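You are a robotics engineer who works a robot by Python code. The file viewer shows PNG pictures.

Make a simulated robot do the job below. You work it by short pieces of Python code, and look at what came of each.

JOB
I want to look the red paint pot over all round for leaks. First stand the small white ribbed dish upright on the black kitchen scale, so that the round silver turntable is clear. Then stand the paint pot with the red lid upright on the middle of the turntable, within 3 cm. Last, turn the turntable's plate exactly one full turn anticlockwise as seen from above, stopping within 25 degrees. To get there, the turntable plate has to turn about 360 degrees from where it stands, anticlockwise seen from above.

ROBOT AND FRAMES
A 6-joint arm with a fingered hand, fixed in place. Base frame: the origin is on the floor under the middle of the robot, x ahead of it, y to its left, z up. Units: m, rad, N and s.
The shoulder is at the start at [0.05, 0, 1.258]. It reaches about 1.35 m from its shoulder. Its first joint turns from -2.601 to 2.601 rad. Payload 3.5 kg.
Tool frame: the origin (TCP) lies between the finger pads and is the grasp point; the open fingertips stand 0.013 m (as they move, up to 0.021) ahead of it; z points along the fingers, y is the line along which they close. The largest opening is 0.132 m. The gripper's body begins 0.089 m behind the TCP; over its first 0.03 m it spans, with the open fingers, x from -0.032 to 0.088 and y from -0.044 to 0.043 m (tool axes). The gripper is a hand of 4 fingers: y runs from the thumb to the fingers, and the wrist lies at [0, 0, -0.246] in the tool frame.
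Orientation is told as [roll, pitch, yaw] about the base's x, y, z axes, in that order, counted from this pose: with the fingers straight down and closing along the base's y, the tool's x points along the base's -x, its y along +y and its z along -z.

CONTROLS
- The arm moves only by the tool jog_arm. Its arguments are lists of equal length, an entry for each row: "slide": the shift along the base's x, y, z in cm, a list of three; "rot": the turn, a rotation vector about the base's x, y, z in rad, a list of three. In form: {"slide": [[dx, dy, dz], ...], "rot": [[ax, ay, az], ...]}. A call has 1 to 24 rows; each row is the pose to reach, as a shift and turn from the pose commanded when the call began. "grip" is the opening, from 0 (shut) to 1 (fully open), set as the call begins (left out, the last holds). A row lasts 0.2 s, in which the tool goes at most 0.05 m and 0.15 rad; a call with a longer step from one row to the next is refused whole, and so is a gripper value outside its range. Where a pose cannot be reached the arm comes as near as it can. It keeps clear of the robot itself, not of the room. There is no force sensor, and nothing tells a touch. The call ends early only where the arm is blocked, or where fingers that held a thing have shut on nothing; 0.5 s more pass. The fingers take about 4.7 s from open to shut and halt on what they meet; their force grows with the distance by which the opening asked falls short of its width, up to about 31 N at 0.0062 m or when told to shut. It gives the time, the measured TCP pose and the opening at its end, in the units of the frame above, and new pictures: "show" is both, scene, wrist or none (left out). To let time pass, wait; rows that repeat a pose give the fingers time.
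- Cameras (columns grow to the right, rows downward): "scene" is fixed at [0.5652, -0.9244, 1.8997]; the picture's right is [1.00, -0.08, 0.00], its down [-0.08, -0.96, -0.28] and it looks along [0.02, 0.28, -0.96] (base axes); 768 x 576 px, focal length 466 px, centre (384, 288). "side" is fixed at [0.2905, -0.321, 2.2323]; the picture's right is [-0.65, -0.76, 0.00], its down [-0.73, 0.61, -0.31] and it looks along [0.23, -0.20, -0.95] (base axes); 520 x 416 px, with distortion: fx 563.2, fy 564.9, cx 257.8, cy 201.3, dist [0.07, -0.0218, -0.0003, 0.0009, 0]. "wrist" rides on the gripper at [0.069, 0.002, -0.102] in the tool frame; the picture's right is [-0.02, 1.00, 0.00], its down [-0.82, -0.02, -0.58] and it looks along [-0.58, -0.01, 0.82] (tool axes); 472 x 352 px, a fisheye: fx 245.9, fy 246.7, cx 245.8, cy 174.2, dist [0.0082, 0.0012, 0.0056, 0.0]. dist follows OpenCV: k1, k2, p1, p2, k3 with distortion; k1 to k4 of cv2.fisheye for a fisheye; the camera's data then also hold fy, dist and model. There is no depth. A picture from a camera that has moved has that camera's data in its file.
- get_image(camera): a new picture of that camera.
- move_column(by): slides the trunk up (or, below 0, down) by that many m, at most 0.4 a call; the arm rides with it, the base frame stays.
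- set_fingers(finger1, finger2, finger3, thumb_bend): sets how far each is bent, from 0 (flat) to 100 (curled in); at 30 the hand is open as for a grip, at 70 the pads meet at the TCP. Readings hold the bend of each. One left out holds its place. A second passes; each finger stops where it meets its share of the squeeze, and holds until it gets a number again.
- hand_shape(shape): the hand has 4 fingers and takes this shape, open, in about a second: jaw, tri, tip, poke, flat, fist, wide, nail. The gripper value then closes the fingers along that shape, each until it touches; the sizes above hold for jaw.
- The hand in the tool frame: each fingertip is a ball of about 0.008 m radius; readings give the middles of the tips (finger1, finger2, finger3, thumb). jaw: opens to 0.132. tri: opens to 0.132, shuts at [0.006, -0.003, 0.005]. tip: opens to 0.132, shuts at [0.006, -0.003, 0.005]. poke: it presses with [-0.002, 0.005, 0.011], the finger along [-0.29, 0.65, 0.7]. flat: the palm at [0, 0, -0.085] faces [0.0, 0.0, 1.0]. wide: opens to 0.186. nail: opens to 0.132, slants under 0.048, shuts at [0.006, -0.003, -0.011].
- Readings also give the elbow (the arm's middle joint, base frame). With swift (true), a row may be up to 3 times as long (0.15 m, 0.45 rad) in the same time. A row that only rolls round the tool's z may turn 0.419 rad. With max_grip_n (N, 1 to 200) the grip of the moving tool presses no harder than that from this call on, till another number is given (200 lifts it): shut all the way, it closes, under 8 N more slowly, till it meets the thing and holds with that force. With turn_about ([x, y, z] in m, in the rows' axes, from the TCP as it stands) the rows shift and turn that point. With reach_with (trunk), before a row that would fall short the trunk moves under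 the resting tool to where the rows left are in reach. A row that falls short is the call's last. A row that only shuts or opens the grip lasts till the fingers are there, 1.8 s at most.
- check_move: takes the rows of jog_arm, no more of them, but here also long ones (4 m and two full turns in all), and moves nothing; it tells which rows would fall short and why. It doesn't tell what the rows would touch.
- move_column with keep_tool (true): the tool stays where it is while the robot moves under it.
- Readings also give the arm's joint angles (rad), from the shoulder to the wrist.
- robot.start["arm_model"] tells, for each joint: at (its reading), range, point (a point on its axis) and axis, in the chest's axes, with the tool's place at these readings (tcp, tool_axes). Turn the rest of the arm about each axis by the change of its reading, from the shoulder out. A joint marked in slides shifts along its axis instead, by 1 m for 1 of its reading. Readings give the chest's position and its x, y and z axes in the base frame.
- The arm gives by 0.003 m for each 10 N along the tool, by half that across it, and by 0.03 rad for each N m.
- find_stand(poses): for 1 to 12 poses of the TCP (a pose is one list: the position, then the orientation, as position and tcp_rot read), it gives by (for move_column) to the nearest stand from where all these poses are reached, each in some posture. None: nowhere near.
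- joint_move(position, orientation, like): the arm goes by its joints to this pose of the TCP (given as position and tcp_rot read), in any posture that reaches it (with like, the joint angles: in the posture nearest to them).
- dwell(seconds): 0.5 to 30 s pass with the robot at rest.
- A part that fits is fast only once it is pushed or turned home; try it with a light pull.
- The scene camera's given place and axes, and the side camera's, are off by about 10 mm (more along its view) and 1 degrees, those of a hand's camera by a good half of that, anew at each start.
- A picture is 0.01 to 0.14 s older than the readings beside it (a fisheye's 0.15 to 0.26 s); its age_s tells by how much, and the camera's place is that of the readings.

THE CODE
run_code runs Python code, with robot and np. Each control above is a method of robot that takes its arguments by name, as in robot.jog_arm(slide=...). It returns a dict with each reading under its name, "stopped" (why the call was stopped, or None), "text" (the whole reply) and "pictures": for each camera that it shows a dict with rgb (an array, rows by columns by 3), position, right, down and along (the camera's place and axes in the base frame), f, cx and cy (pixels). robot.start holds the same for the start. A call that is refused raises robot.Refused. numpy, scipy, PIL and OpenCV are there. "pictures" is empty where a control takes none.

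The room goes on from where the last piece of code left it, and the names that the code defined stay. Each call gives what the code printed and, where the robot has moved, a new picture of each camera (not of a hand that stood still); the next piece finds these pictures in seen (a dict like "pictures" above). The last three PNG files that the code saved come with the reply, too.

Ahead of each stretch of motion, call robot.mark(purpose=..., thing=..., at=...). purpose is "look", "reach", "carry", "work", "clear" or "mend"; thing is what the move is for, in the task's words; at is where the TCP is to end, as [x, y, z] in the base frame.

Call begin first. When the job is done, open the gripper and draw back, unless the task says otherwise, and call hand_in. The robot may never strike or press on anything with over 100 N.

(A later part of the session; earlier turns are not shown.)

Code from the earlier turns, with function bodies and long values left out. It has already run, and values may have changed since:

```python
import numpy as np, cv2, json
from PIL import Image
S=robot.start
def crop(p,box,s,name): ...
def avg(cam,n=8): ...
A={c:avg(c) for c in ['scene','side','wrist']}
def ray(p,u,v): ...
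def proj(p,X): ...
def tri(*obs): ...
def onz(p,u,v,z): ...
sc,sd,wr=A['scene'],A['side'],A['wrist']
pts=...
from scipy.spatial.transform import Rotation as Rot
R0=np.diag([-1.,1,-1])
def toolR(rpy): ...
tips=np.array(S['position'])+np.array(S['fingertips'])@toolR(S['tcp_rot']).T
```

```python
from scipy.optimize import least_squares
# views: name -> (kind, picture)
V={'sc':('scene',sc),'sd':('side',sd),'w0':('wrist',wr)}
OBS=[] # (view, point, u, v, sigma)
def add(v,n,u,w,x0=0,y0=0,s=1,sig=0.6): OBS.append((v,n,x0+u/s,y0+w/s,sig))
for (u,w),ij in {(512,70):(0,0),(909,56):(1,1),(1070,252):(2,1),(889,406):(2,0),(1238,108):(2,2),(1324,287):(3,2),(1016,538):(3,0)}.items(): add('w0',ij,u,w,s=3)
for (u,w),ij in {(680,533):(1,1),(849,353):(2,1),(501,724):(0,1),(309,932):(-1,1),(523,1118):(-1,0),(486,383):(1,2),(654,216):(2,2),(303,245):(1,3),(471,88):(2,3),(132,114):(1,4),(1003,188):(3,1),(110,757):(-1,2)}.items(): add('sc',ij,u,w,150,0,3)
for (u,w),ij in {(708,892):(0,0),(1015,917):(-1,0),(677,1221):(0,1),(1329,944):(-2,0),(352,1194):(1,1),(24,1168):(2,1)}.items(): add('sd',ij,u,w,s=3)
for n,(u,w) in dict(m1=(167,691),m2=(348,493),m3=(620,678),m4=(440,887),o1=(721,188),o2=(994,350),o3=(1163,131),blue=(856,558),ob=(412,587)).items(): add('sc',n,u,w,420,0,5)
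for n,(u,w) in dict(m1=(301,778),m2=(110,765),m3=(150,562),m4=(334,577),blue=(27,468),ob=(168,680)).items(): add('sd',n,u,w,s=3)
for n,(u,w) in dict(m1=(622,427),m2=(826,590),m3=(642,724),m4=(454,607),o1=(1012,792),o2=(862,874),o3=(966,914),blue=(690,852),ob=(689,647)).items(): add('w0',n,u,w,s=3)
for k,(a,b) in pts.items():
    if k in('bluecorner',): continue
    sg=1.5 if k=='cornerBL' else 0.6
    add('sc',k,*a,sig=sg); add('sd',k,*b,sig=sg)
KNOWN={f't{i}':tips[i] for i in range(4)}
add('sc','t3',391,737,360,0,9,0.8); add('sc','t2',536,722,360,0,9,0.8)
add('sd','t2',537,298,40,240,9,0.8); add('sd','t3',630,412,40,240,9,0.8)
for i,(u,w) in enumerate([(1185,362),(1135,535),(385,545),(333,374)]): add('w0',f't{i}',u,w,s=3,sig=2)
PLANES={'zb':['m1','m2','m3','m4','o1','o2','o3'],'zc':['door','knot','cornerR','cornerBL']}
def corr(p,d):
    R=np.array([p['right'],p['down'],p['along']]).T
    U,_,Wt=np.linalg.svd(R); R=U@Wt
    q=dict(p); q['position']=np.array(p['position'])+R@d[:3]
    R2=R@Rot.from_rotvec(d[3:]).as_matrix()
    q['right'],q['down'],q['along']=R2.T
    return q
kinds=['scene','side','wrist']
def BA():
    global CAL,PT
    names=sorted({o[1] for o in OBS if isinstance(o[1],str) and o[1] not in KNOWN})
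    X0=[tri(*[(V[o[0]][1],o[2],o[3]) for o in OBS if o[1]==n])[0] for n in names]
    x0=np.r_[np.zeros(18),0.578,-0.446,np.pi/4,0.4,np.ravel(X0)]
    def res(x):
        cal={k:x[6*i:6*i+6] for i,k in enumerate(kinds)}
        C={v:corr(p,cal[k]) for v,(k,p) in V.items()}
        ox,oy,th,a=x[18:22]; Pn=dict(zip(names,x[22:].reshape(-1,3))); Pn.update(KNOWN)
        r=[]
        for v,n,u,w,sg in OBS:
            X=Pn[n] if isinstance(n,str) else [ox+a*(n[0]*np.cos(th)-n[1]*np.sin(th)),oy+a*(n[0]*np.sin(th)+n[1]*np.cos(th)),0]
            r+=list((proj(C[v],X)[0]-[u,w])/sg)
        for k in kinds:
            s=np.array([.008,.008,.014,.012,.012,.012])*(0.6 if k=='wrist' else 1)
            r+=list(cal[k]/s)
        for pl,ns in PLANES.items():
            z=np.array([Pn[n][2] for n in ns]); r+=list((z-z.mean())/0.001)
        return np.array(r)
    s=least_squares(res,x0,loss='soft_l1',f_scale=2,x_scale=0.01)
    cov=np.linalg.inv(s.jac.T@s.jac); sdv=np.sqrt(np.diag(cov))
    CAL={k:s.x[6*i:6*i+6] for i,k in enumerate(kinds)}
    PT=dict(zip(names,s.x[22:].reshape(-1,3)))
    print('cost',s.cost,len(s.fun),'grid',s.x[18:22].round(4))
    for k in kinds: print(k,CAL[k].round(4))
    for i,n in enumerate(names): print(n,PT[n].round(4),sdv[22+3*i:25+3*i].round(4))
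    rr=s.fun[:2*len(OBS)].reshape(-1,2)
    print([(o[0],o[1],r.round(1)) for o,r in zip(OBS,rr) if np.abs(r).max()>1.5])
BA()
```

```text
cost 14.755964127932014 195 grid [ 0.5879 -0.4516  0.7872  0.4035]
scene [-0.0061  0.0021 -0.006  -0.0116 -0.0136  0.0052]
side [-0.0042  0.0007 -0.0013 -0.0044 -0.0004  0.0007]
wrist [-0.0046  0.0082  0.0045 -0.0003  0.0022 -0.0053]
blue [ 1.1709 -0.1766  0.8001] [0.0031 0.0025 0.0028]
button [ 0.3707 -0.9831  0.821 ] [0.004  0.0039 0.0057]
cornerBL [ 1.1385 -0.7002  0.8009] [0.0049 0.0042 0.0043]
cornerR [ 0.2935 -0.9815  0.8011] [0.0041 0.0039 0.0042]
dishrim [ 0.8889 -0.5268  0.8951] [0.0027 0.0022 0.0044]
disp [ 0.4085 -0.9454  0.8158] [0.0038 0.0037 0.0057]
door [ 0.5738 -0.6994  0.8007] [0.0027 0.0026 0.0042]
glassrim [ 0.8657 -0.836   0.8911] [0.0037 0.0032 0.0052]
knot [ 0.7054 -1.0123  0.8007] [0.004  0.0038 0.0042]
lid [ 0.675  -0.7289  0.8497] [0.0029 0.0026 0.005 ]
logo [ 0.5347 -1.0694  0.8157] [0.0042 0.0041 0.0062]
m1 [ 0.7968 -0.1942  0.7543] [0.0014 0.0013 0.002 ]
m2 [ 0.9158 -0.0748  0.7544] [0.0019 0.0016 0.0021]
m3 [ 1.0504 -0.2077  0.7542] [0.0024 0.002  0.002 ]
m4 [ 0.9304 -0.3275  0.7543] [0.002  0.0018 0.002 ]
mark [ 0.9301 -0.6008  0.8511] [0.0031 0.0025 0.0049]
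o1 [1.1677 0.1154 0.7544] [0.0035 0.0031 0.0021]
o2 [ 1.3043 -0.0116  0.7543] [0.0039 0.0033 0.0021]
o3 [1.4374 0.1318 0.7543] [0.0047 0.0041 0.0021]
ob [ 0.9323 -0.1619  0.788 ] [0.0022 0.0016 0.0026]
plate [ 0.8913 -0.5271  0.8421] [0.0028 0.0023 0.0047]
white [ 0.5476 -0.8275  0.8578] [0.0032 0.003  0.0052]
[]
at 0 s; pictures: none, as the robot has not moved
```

```python
def C(p,k): return corr(p,CAL[k])
csc,csd,cwr=C(sc,'scene'),C(sd,'side'),C(wr,'wrist')
def circ(c,r,n=72):
    t=np.linspace(0,2*np.pi,n,endpoint=False); return np.c_[c[0]+r*np.cos(t),c[1]+r*np.sin(t),np.full(n,c[2])]
def overlay(p,box,s,name,sets):
    im=Image.fromarray(np.asarray(p['rgb'],dtype=np.uint8)).crop(box)
    im=np.array(im.resize((im.width*s,im.height*s),Image.BICUBIC))
    cols=[(255,0,0),(0,200,0),(0,80,255),(255,0,255),(255,200,0),(0,220,220)]
    for i,X in enumerate(sets):
        for u,v in proj(p,X): cv2.circle(im,(int(round((u-box[0])*s)),int(round((v-box[1])*s))),2,cols[i%6],-1)
    Image.fromarray(im).save(name)
def fitcirc(obs,x0,fixz=None):
    def res(x):
        z=x[2] if fixz is None else fixz
        r=[]
        cc=circ([x[0],x[1],z],x[3],1440)
        for p,uv in obs:
            q=proj(p,cc)
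            for w in uv:
                i=np.argmin(((q-w)**2).sum(1)); t=q[(i+1)%1440]-q[i-1]; t/=np.linalg.norm(t)
                r.append(t[0]*(w[1]-q[i][1])-t[1]*(w[0]-q[i][0]))
        return np.array(r)
    s=least_squares(res,x0,x_scale=0.01,diff_step=1e-5)
    return s.x.round(4),s.fun.round(1)
def px(l,x0,y0,s): return np.array(l)/s+[x0,y0]
plate_obs=[(csc,px([(136,410),(450,132),(815,480),(490,760),(700,690),(740,262),(230,205)],460,185,9)),(csd,px([(130,385),(440,90),(742,370),(430,660),(220,180),(660,185),(660,560),(215,578)],125,105,9)),(cwr,px([(127,330),(145,410),(180,485),(230,238),(320,260),(160,260)],0,150,8))]
print(fitcirc(plate_obs,[.891,-.527,.845,.09]))
rim_obs=[(csc,px([(343,365),(510,204),(695,375),(525,533)],460,185,9)),(csd,px([(253,315),(415,161),(571,300),(400,452)],125,105,9)),(cwr,px([(151,565),(195,516),(300,557),(385,640),(215,690),(340,773)],0,150,8))]
print(fitcirc(rim_obs,[.889,-.527,.895,.045]))
bot_obs=[(csc,px([(322,430),(375,535),(490,581)],460,185,9)),(csd,px([(430,500),(540,447),(583,360),(340,467)],125,105,9)),(cwr,px([(270,410),(310,400),(360,412)],0,150,8))]
print(fitcirc(bot_obs,[.889,-.527,.85,.04]))
lid_obs=[(csc,px([(662,385),(757,295),(848,385),(755,474)],350,280,9)),(csd,px([(175,538),(219,496),(263,540)],240,50,5))]
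print(fitcirc(lid_obs,[.675,-.729,.85,.023]))
sets=[circ([.891,-.527,.845],.09),circ([.889,-.527,.895],.045),circ([.891,-.527,.801],.06)]
overlay(cwr,(0,150,120,270),8,'a.png',sets)
sets=[circ([.675,-.729,.85],.0235),circ([.675,-.729,.801],.025)]
overlay(csd,(260,135,310,185),16,'b.png',sets)
crop(sc,(560,40,768,290),4,'c.png')
```

```text
(array([ 0.8891, -0.5268,  0.8495,  0.0899]), array([ 0.5, -0.3,  0.2,  0.7,  0.1,  0.1,  0.7, -0.2,  0.1,  0.2,  0.3,
        0. , -0.8,  0.3, -0.2,  0.2, -0.4, -0.4, -0.5, -0.7, -0.3]))
(array([ 0.8879, -0.5271,  0.8978,  0.0455]), array([-0.2, -0.1, -0.3,  0.2,  0.1, -0.3, -0.3, -0.1, -0.3,  0.2,  0.7,
       -0.1,  1. ,  0.4]))
(array([ 0.8889, -0.5276,  0.8513,  0.0419]), array([-0.1, -0.4, -0.1,  0.1, -0.5,  0.5, -0.1,  0.3,  0. ,  0.2]))
(array([ 0.6747, -0.7292,  0.851 ,  0.0234]), array([ 0.2, -0.1,  0.1, -0.1, -0. ,  0. , -0.1]))
at 0 s; pictures: a.png, b.png, c.png
```

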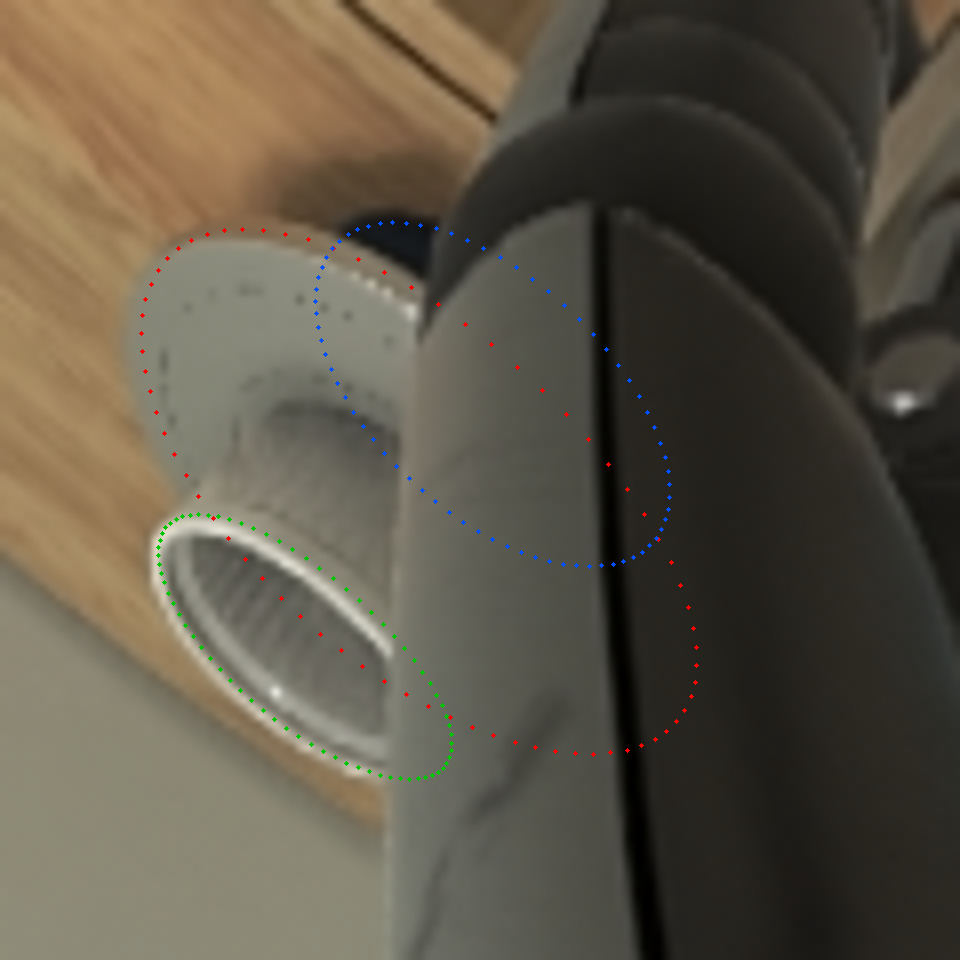

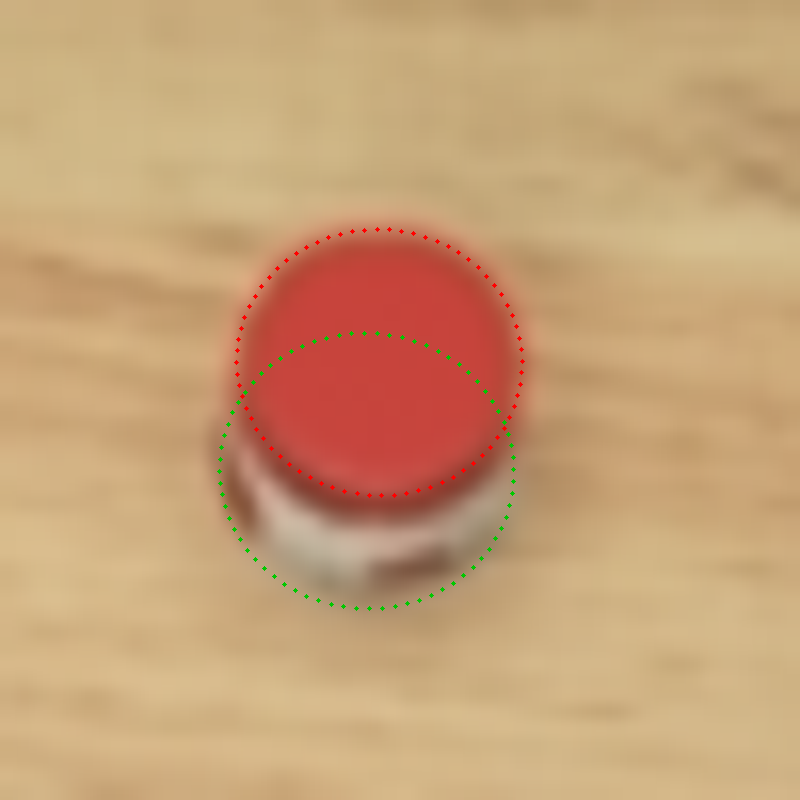

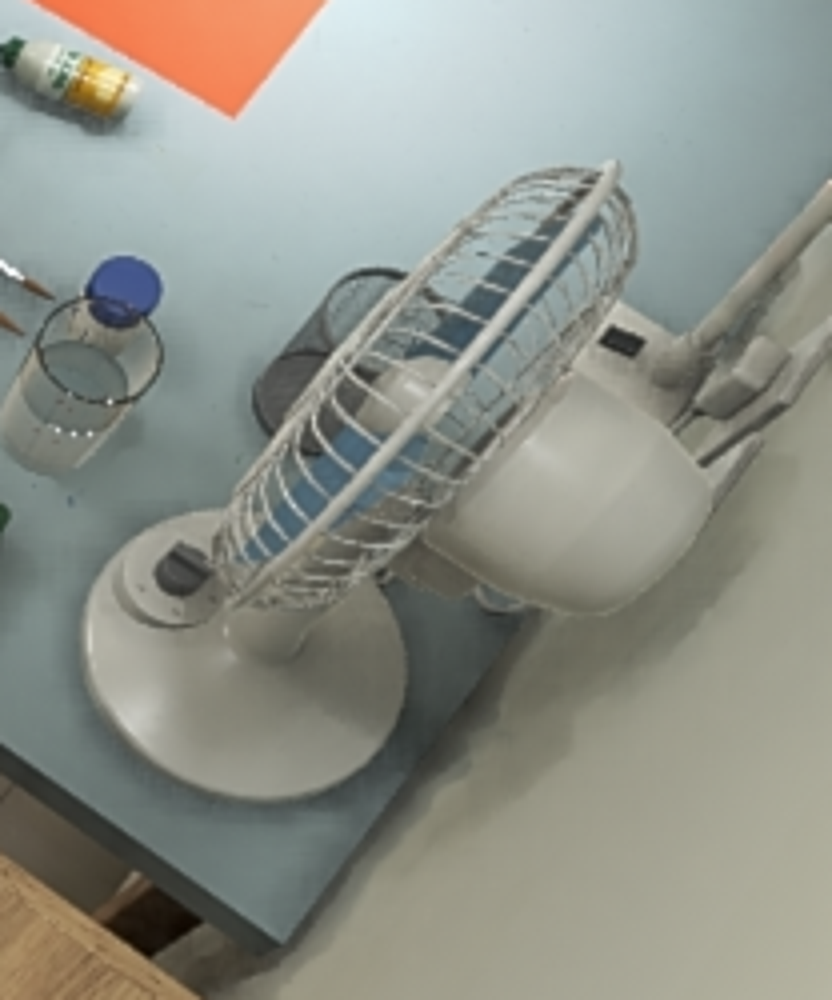

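```python
print('fan base',onz(csc,560+245/4,40+655/4,0.765),onz(csd,247/3,293/3,0.765))
print('fan ring near edge',tri((csc,560+228/4,40+608/4),(csd,316/3,228/3)))
print('jug',tri((csc,270+820/4,290+490/4),(csd,240+420/5,50+232/5)),tri((csc,270+830/4,290+690/4),(csd,240+598/5,50+78/5)))
for z in (0.815,0.82):
    q=np.array([onz(csd,240+u/5,50+v/5,z) for u,v in [(698,328),(1012,347),(1016,724),(692,703)]]); print(q.mean(0),np.linalg.norm(np.diff(q,axis=0),axis=1))
CMD=dict(p=np.array(S['position']),yaw=S['tcp_rot'][2])
def rows(poses):
    return dict(slide=[[float(v) for v in (np.array(p[:3])-CMD['p'])*100] for p in poses],rot=[[0.,0.,float(p[3]-CMD['yaw'])] for p in poses])
print(robot.check_move(**rows([[.888,-.527,.95,-.8],[.888,-.527,.882,-.8],[.888,-.527,.95,-.8],[.478,-1.014,.95,-1.6],[.478,-1.014,.85,-1.6],[.675,-.729,.83,-2.36],[.888,-.527,.88,-3.1]]))['text'])
print(robot.find_stand(poses=[[.888,-.527,.95,0,0,-.8],[.675,-.729,.83,0,0,-2.36]])['text'])
```

```text
fan base [ 1.21321661 -0.43673803  0.765     ] [ 1.21200051 -0.43188548  0.765     ]
fan ring near edge (array([ 1.0957, -0.4949,  0.9677]), [0.0017, 0.0017])
jug (array([ 0.7435, -0.935 ,  0.8378]), [0.0007, 0.0007]) (array([ 0.7221, -1.0296,  0.92  ]), [0.0, 0.0])
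[ 0.47038338 -1.00621722  0.815     ] [0.1704009  0.21767125 0.16861948]
[ 0.46975582 -1.00378794  0.82      ] [0.1698002  0.21690391 0.16802507]
would fall short: row 1, 2, 3, 4, 5, 6, 7 (row 1: the arm can't take that pose from this posture; short by 0.451 m and 0.768 rad; no clear posture reaches the last pose from here; with reach_with the robot looks for a place from which the rows are in reach)
fingertips at the last pose, as now bent (base frame): [[0.908, -0.6, 0.875], [0.872, -0.602, 0.875], [0.866, -0.454, 0.875], [0.902, -0.452, 0.875]]
by: None
at 0 s; pictures: scene, wrist, side
```

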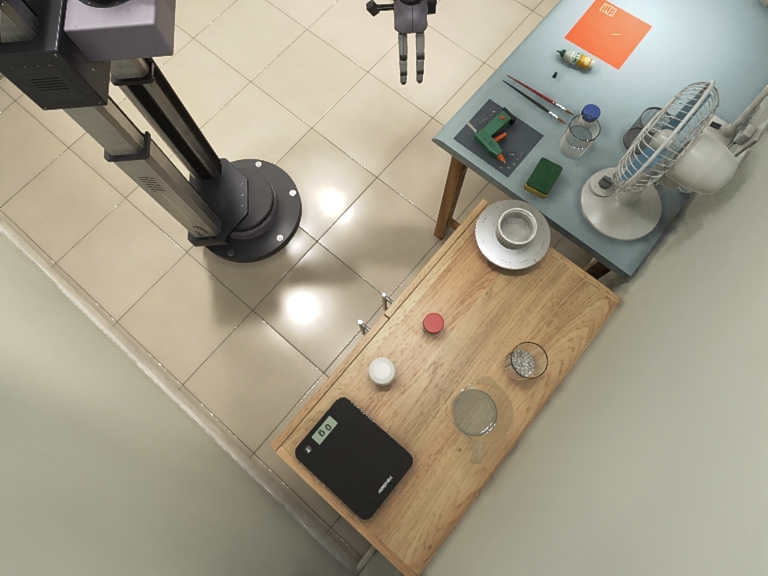

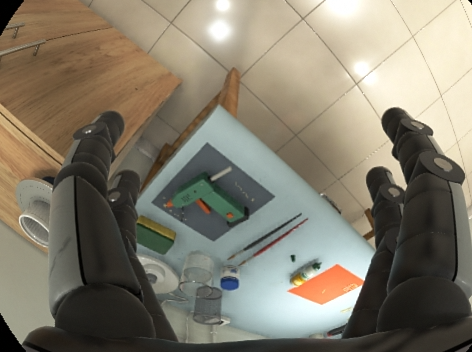

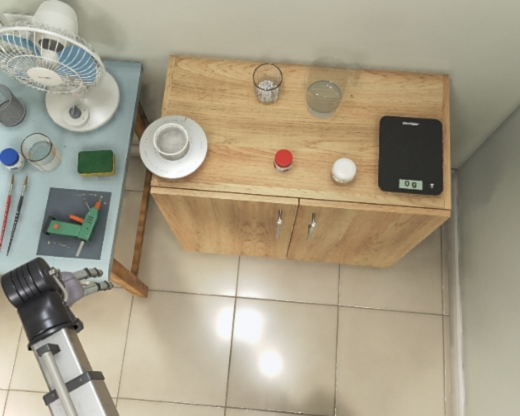

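```python
z0=CMD['p'][2]
for dz in (0,-0.01,-0.02,-0.03,-0.04,-0.05,-0.06,0.02,0.04):
    print(dz,robot.check_move(**rows([[.888,-.527,z0+dz,-.8]]))['text'].split('\n')[0])
for xy in [(.47,-1.005),(.478,-1.014),(.465,-.995)]:
    print(xy,robot.check_move(**rows([[.888,-.527,z0,-.8],[*xy,z0,-1.6]]))['text'].split('\n')[0])
for ps in ([[.888,-.527,.95,0,0,-.8]],[[.888,-.527,.882,0,0,-.8]],[[.888,-.527,.882,0,0,-.8],[.888,-.527,.92,0,0,-.8]],[[.888,-.527,.882,0,0,-.8],[.888,-.527,.95,0,0,-.8]]):
    print(ps,robot.find_stand(poses=ps)['text'])
```

```text
0 every row is in reach
-0.01 would fall short: row 1 (row 1: the arm can't take that pose from this posture; short by 0.346 m and 0.593 rad; no clear posture reaches the last pose from here; with reach_with the robot looks for a place from which the rows are in reach)
-0.02 would fall short: row 1 (row 1: the arm can't take that pose from this posture; short by 0.379 m and 0.663 rad; no clear posture reaches the last pose from here; with reach_with the robot looks for a place from which the rows are in reach)
-0.03 would fall short: row 1 (row 1: the arm can't take that pose from this posture; short by 0.414 m and 0.733 rad; no clear posture reaches the last pose from here; with reach_with the robot looks for a place from which the rows are in reach)
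-0.04 would fall short: row 1 (row 1: the arm can't take that pose from this posture; short by 0.427 m and 0.733 rad; no clear posture reaches the last pose from here; with reach_with the robot looks for a place from which the rows are in reach)
-0.05 would fall short: row 1 (row 1: the arm can't take that pose from this posture; short by 0.439 m and 0.75 rad; the last pose is in reach with the trunk moved by -0.05 m; with reach_with the robot looks for a place from which the rows are in reach)
-0.06 would fall short: row 1 (row 1: the arm can't take that pose from this posture; short by 0.45 m and 0.768 rad; no clear posture reaches the last pose from here; with reach_with the robot looks for a place from which the rows are in reach)
0.02 would fall short: row 1 (row 1: the arm can't take that pose from this posture; short by 0.425 m and 0.733 rad; no clear posture reaches the last pose from here; with reach_with the robot looks for a place from which the rows are in reach)
0.04 would fall short: row 1 (row 1: the arm can't take that pose from this posture; short by 0.438 m and 0.75 rad; no clear posture reaches the last pose from here; with reach_with the robot looks for a place from which the rows are in reach)
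(0.47, -1.005) would fall short: row 2 (row 2: the arm can't take that pose from this posture; short by 0.452 m and 0.576 rad; another posture of the arm reaches the last pose; with reach_with the robot looks for a place from which the rows are in reach)
(0.478, -1.014) would fall short: row 2 (row 2: the arm can't take that pose from this posture; short by 0.454 m and 0.576 rad; another posture of the arm reaches the last pose; with reach_with the robot looks for a place from which the rows are in reach)
(0.465, -0.995) would fall short: row 2 (row 2: the arm can't take that pose from this posture; short by 0.449 m and 0.576 rad; another posture of the arm reaches the last pose; with reach_with the robot looks for a place from which the rows are in reach)
[[0.888, -0.527, 0.95, 0, 0, -0.8]] by: None
[[0.888, -0.527, 0.882, 0, 0, -0.8]] by: None
[[0.888, -0.527, 0.882, 0, 0, -0.8], [0.888, -0.527, 0.92, 0, 0, -0.8]] by: None
[[0.888, -0.527, 0.882, 0, 0, -0.8], [0.888, -0.527, 0.95, 0, 0, -0.8]] by: None
at 0 s; pictures: scene, wrist, side
```

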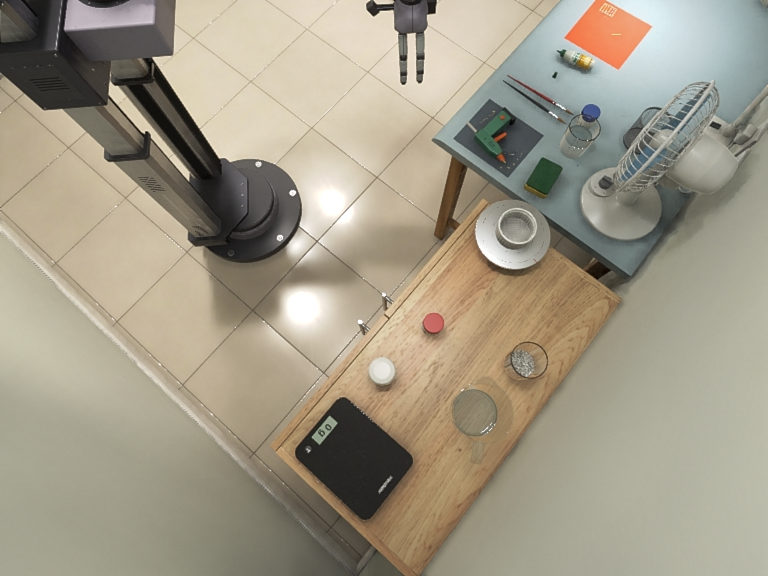

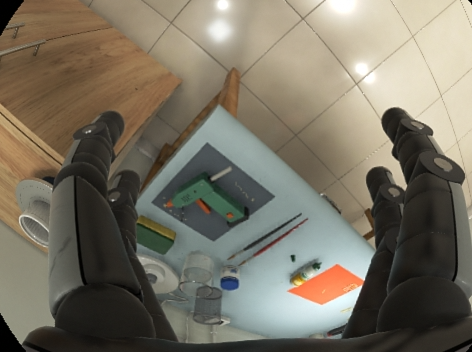

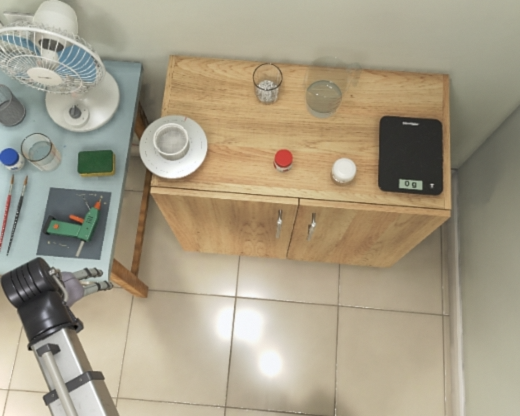

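```python
p0=CMD['p']
def chk(ps): return robot.check_move(**rows(ps))['text'].split('\n')[0][:230]
for dz in (-0.002,-0.005,-0.01,-0.03,-0.1): print(dz,chk([[p0[0],p0[1],z0+dz,0]]))
print('same yaw',chk([[.888,-.527,z0,-.8],[.47,-1.005,z0,-.8]]))
print('yaw0',chk([[.888,-.527,z0,0],[.47,-1.005,z0,0]]))
print('direct',chk([[.47,-1.005,z0,-1.6]]))
print('pot',chk([[.888,-.527,z0,-.8],[.675,-.729,z0,-1.2]]))
print('many',chk([[.888,-.527,z0,-.8]]+[list(np.array([.888,-.527,z0,-.8])*(1-t)+t*np.array([.47,-1.005,z0,-1.6])) for t in np.linspace(0.05,1,20)]))
for y in (-1,-1.5,-2,-3,1): print('yaw',y,chk([[p0[0],p0[1],z0,y]]))
```

```text
-0.002 every row is in reach
-0.005 would fall short: row 1 (row 1: the arm can't take that pose from this posture; short by 0.005 m and 0.0 rad; no clear posture reaches the last pose from here; with reach_with the robot looks for a place from which the rows are in
-0.01 would fall short: row 1 (row 1: the arm can't take that pose from this posture; short by 0.01 m and 0.0 rad; no clear posture reaches the last pose from here; with reach_with the robot looks for a place from which the rows are in 
-0.03 would fall short: row 1 (row 1: the arm can't take that pose from this posture; short by 0.029 m and 0.0 rad; no clear posture reaches the last pose from here; with reach_with the robot looks for a place from which the rows are in
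-0.1 would fall short: row 1 (row 1: the arm can't take that pose from this posture; short by 0.099 m and 0.0 rad; the last pose is in reach with the trunk moved by -0.1 m; with reach_with the robot looks for a place from which the row
same yaw would fall short: row 2 (row 2: the arm can't take that pose from this posture; short by 0.452 m and 0.0 rad; another posture of the arm reaches the last pose; with reach_with the robot looks for a place from which the rows are in
yaw0 would fall short: row 2 (row 2: the arm can't take that pose from this posture; short by 0.452 m and 0.0 rad; another posture of the arm reaches the last pose; with reach_with the robot looks for a place from which the rows are in
direct would fall short: row 1 (row 1: the arm can't take that pose from this posture; short by 0.25 m and 0.436 rad; another posture of the arm reaches the last pose; with reach_with the robot looks for a place from which the rows are i
pot would fall short: row 2 (row 2: the arm can't take that pose from this posture; short by 0.111 m and 0.157 rad; another posture of the arm reaches the last pose; with reach_with the robot looks for a place from which the rows are 
many would fall short: row 7, 8, 9, 16, 17, 18 (row 7: the arm can't take that pose from this posture; short by 0.021 m and 0.035 rad; another posture of the arm reaches the last pose; with reach_with the robot looks for a place from w
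yaw -1 every row is in reach
yaw -1.5 every row is in reach
yaw -2 every row is in reach
yaw -3 every row is in reach
yaw 1 every row is in reach
at 0 s; pictures: scene, wrist, side
```

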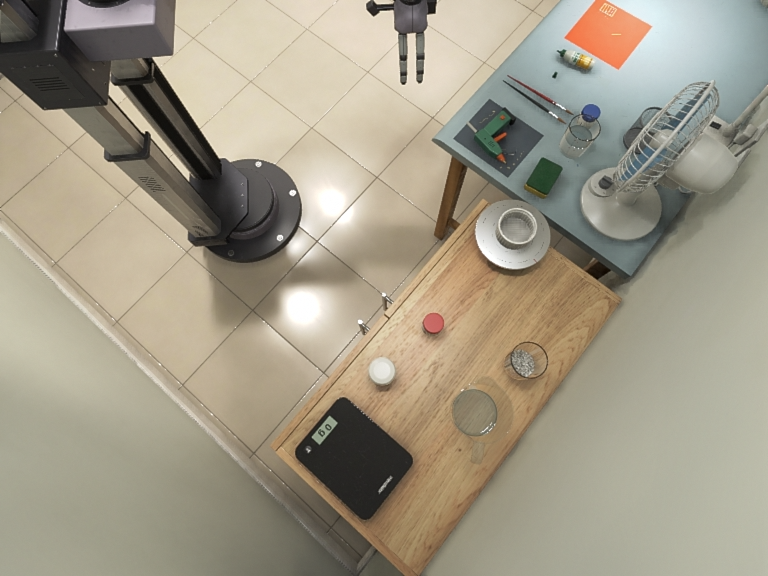

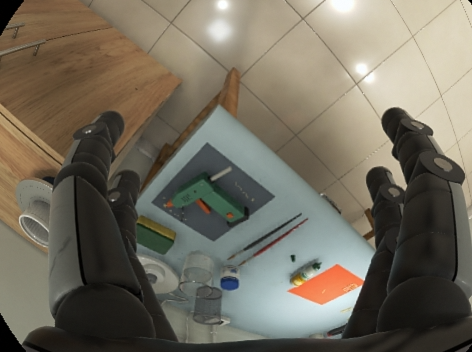

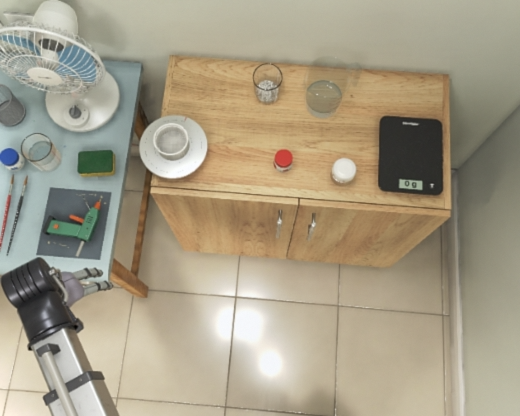

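```python
def chk(ps): return robot.check_move(**rows(ps))['text'].split('\n')[0]
def pol(r,a,yaw,z=None): return [0.05+r*np.cos(a),-r*np.sin(a),CMD['p'][2] if z is None else z,yaw]
an=np.linspace(0.25,1.4,24); print(an.round(2))
for r in (0.63,0.8,0.9,0.99,1.05,1.09):
    print(r,chk([pol(r,a,-a) for a in an]))
for dz in (-0.002,-0.001,0.001,0.002):
    print(dz,chk([pol(0.99,a,-a,z0+dz) for a in an])[:150])
```

```text
[0.25 0.3  0.35 0.4  0.45 0.5  0.55 0.6  0.65 0.7  0.75 0.8  0.85 0.9
 0.95 1.   1.05 1.1  1.15 1.2  1.25 1.3  1.35 1.4 ]
0.63 would fall short: row 15, 16, 17, 24 (row 15: the arm can't take that pose from this posture; short by 0.021 m and 0.035 rad; another posture of the arm reaches the last pose; with reach_with the robot looks for a place from which the rows are in reach)
0.8 would fall short: row 13, 14, 15, 16, 18, 22, 23, 24 (row 13: the arm can't take that pose from this posture; short by 0.029 m and 0.035 rad; another posture of the arm reaches the last pose; with reach_with the robot looks for a place from which the rows are in reach)
0.9 would fall short: row 9, 11, 12, 13, 14, 16, 20, 21, 22 (row 9: the arm can't take that pose from this posture; short by 0.012 m and 0.017 rad; another posture of the arm reaches the last pose; with reach_with the robot looks for a place from which the rows are in reach)
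0.99 would fall short: row 7, 9, 10, 11, 12, 14, 17, 18, 19, 20, 23 (row 7: the arm can't take that pose from this posture; short by 0.013 m and 0.017 rad; another posture of the arm reaches the last pose; with reach_with the robot looks for a place from which the rows are in reach)
1.05 would fall short: row 5, 9, 10 (row 5: the arm is stretched; short by 0.035 m and 0.017 rad; another posture of the arm reaches the last pose; with reach_with the robot looks for a place from which the rows are in reach)
1.09 would fall short: row 4, 9 (row 4: joint 2 at its end (1 is at the shoulder); short by 0.009 m and 0.0 rad; another posture of the arm reaches the last pose; with reach_with the robot looks for a place from which the rows are in reach)
-0.002 would fall short: row 1, 2, 3, 4 (row 1: the arm can't take that pose from this posture; short by 0.147 m and 0.087 rad; no clear posture reaches the 
-0.001 would fall short: row 9, 10, 18, 19 (row 9: the arm can't take that pose from this posture; short by 0.025 m and 0.017 rad; another posture of the arm
0.001 would fall short: row 7, 8, 9, 10, 11, 12, 14, 15, 16, 17, 18, 19, 20, 23, 24 (row 7: the arm can't take that pose from this posture; short by 0.052 m
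0.002 would fall short: row 6, 7, 8, 9, 10, 11, 12, 13, 14, 15, 16, 17, 18, 19, 20, 21, 22, 23, 24 (row 6: the arm can't take that pose from this posture; s
at 0 s; pictures: scene, wrist, side
```

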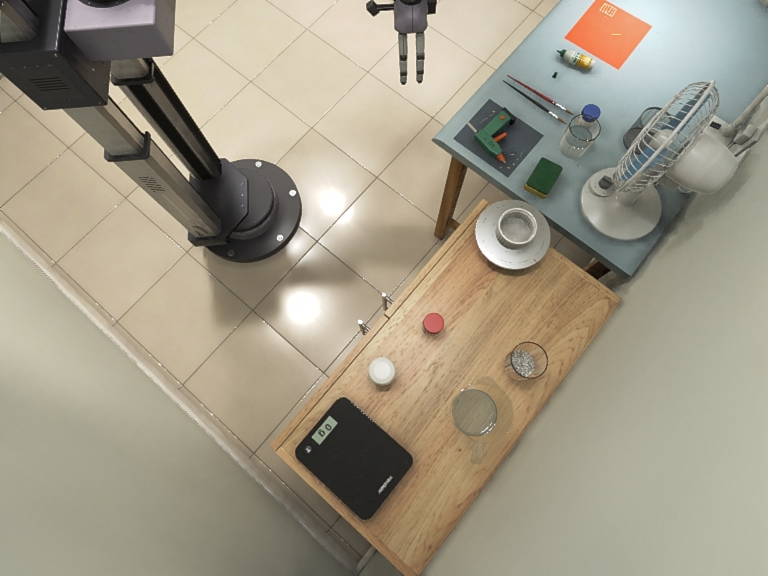

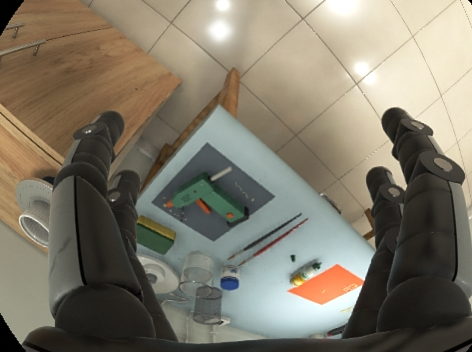

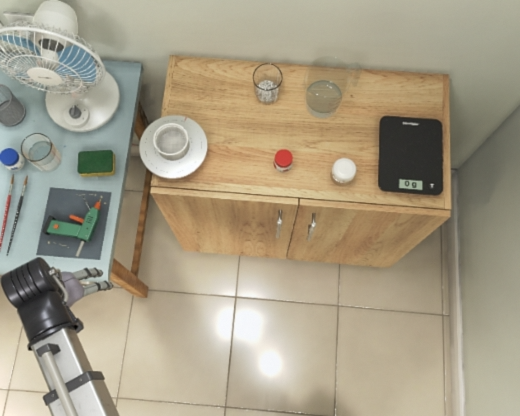

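```python
def ease(t,a=0.25):
    # trapezoid speed profile with smooth ramps
    t=np.clip(np.asarray(t,float),0,1); g=np.linspace(0,1,2001)
    v=np.where(g<a,np.sin(np.pi/2*g/a),np.where(g>1-a,np.sin(np.pi/2*(1-g)/a),1)); s=np.cumsum(v); s=(s-s[0])/(s[-1]-s[0])
    return np.interp(t,g,s)
def show(r):
    print({k:r.get(k) for k in ('stopped','clock','position','tcp_rot','finger_gap','bend','joint angles','chest position')})
def jog(poses,**kw):
    r=robot.jog_arm(**rows(poses),**kw)
    if r['stopped'] is None:
        CMD['p']=np.array(poses[-1][:3],float); CMD['yaw']=float(poses[-1][3])
    print(r['text'])
    return r
def here(): return np.r_[CMD['p'],CMD['yaw']]
robot.mark(purpose='reach',thing='small white ribbed dish',at=[0.888,-0.527,0.882])
a=here(); b=np.array([.888,-.527,.96,-.8]); n=15
t=np.arange(1,n+1)/n
ps=a+np.outer(ease(t),b-a); ps[:,2]=a[2]+(b[2]-a[2])*ease((t-0.65)/0.35,0.5)
r=jog(ps)
```

```text
clock: 2.4
position: [0.8039, -0.3735, 1.0118]
tcp_rot: [0.002, 0.003, -0.496]
finger_gap: 0.1319
shape: jaw
bend: [30.0, 30.0, 30.0, 30.0]
fingertips: [[0.0182, 0.0741, 0.0051], [-0.0181, 0.0745, 0.0047], [-0.0179, -0.074, 0.0044], [0.0181, -0.0749, 0.005]]
joint angles: [0.461, 0.0, 0.19, 0.173, 0.003, -1.574, -1.536]
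elbow: [0.7177, -0.3325, 1.2588]
out of reach, approached as far as the arm can: row 10 (row 10: the arm can't take that pose from this posture; short by 0.037 m and 0.07 rad)
joints allow a turn about the tool's z of: [4.538, -1.396]
trunk travel left (down, up): [-0.923, 0.047]
chest position: [-0.0003, 0.0002, 1.258]
chest axes: [[1.0, -0.0001, 0.0001], [0.0001, 1.0, -0.0002], [-0.0001, 0.0002, 1.0]]
at 2 s; pictures: scene, wrist, side
```

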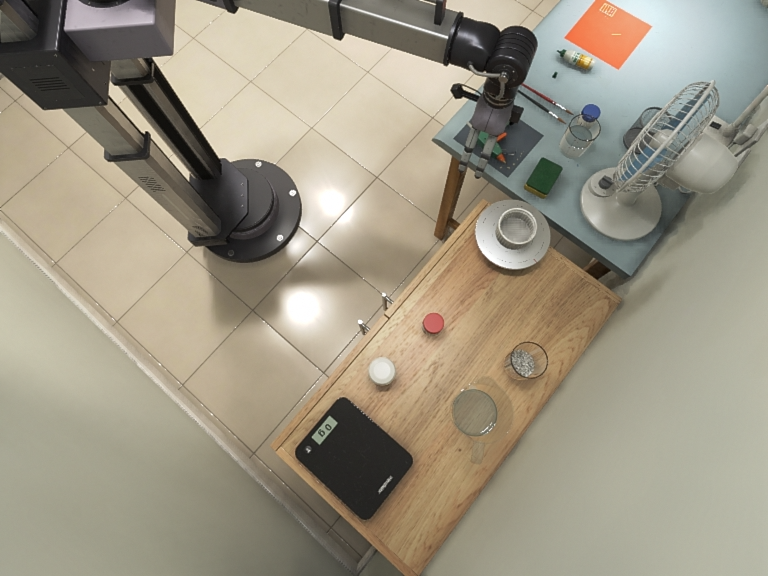

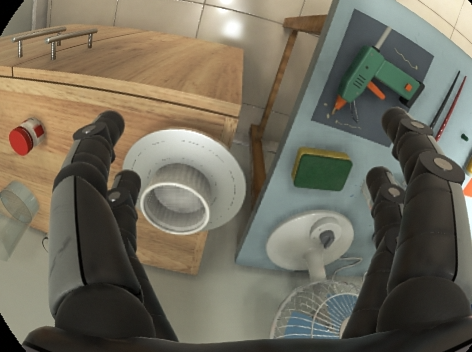

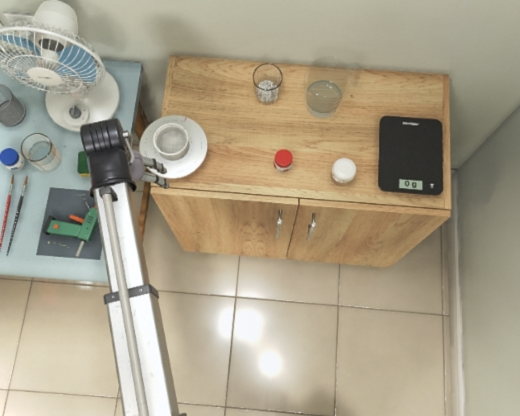

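```python
print(ps[8],ps[9])
R1=r
CMD['p']=np.array(r['position']); CMD['yaw']=r['tcp_rot'][2]
A1={c:avg(c,6) for c in ['scene','side','wrist']}
a=here(); b=np.array([.888,-.527,a[2],-.8]); n=7
t=np.arange(1,n+1)/n
for dz in np.arange(-0.003,0.0031,0.0005):
    b[2]=a[2]+dz
    print(round(dz,4),chk(a+np.outer(ease(t),b-a))[:140])
```

```text
[ 0.80529164 -0.37456899  1.0118     -0.4983844 ] [ 0.82314145 -0.40746607  1.01150768 -0.56347794]
-0.003 every row is in reach
-0.0025 every row is in reach
-0.002 every row is in reach
-0.0015 every row is in reach
-0.001 every row is in reach
-0.0005 every row is in reach
0.0 every row is in reach
0.0005 every row is in reach
0.001 would fall short: row 4 (row 4: the arm can't take that pose from this posture; short by 0.01 m and 0.017 rad; no clear posture reaches the 
0.0015 would fall short: row 4, 7 (row 4: the arm can't take that pose from this posture; short by 0.02 m and 0.035 rad; no clear posture reaches t
0.002 would fall short: row 4, 6, 7 (row 4: the arm can't take that pose from this posture; short by 0.03 m and 0.052 rad; no clear posture reache
0.0025 would fall short: row 2, 4, 6, 7 (row 2: the arm can't take that pose from this posture; short by 0.01 m and 0.017 rad; no clear posture rea
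0.003 would fall short: row 2, 3, 4, 5, 6, 7 (row 2: the arm can't take that pose from this posture; short by 0.01 m and 0.017 rad; no clear postu
at 2 s; pictures: scene, wrist, side
```

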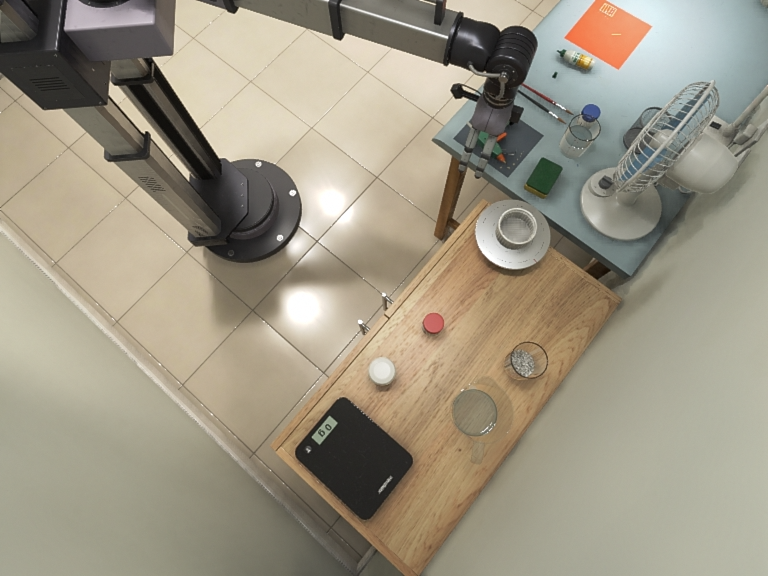

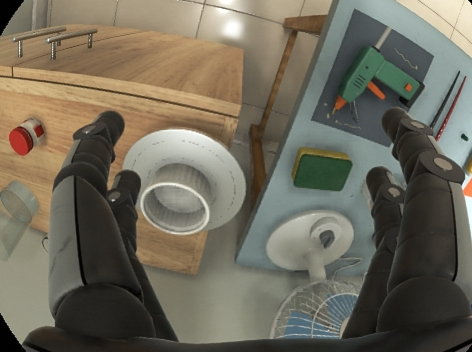

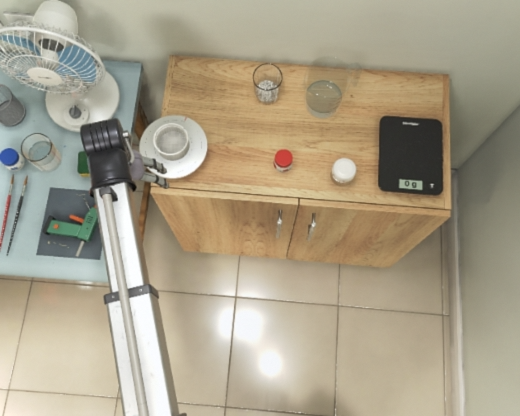

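```python
import time
t0=time.time()
def ok(ps): 
    s=chk(ps); return 'ok' if s.startswith('every') else s.split('(')[0][17:]
for dz in np.arange(-0.008,-0.0029,0.001):
    b[2]=a[2]+dz
    print(round(dz,4),ok(a+np.outer(ease(t),b-a)))
print('pure z')
for dz in np.arange(-0.005,0.0051,0.001):
    print(round(dz,4),ok([a+[0,0,dz,0]]),end='; ')
print('\nto scale')
tt=np.arange(1,21)/20
for dz in np.arange(-0.014,0.0021,0.001):
    print(round(dz,4),ok(a+np.outer(tt,np.array([.47,-1.005,a[2]+dz,-1.6])-a)))
print(time.time()-t0)
w1=A1['wrist']; cw1=C(w1,'wrist')
sets=[circ([.889,-.527,.8495],.09),circ([.888,-.527,.898],.0455),circ([.889,-.527,.851],.042)]
overlay(cw1,(110,115,260,245),7,'a.png',sets)
overlay(cw1,(0,105,60,165),14,'b.png',[circ([.675,-.729,.851],.0235),circ([.675,-.729,.801],.025)])
crop(w1,(0,0,472,352),3,'c.png')
```

```text
-0.008  row 4, 5, 6, 7 
-0.007  row 5, 6, 7 
-0.006  row 5, 6, 7 
-0.005  row 5, 6, 7 
-0.004  row 6 
-0.003 ok
pure z
-0.005  row 1 ; -0.004 ok; -0.003 ok; -0.002 ok; -0.001 ok; 0.0 ok; 0.001 ok; 0.002  row 1 ; 0.003  row 1 ; 0.004  row 1 ; 0.005  row 1 ; 
to scale
-0.014  row 5, 6, 7, 8, 9, 10, 11, 12, 13, 14, 15, 16, 17, 18, 19, 20 
-0.013  row 6, 7, 8, 9, 10, 11, 12, 13, 14, 15, 16, 17, 18, 19, 20 
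-0.012  row 6, 7, 8, 9, 10, 11, 12, 13, 14, 15, 17, 18, 19, 20 
-0.011  row 9, 10, 11, 12, 13, 15, 17, 18, 19, 20 
-0.01  row 9, 10, 11, 12, 13, 17, 18, 19, 20 
-0.009  row 11, 12, 18, 19, 20 
-0.008  row 19, 20 
-0.007  row 20 
-0.006 ok
-0.005 ok
-0.004  row 16 
-0.003  row 14, 16, 17, 18 
-0.002  row 14, 15, 16, 17, 18, 19 
-0.001  row 13, 14, 15, 16, 17, 18, 19, 20 
-0.0  row 12, 13, 14, 15, 16, 17, 18, 19, 20 
0.001  row 8, 11, 12, 13, 14, 15, 16, 17, 18, 19, 20 
0.002  row 8, 10, 11, 12, 13, 14, 15, 16, 17, 18, 19, 20 
14.02985954284668
at 2 s; pictures: scene, wrist, side, a.png, b.png, c.png
```

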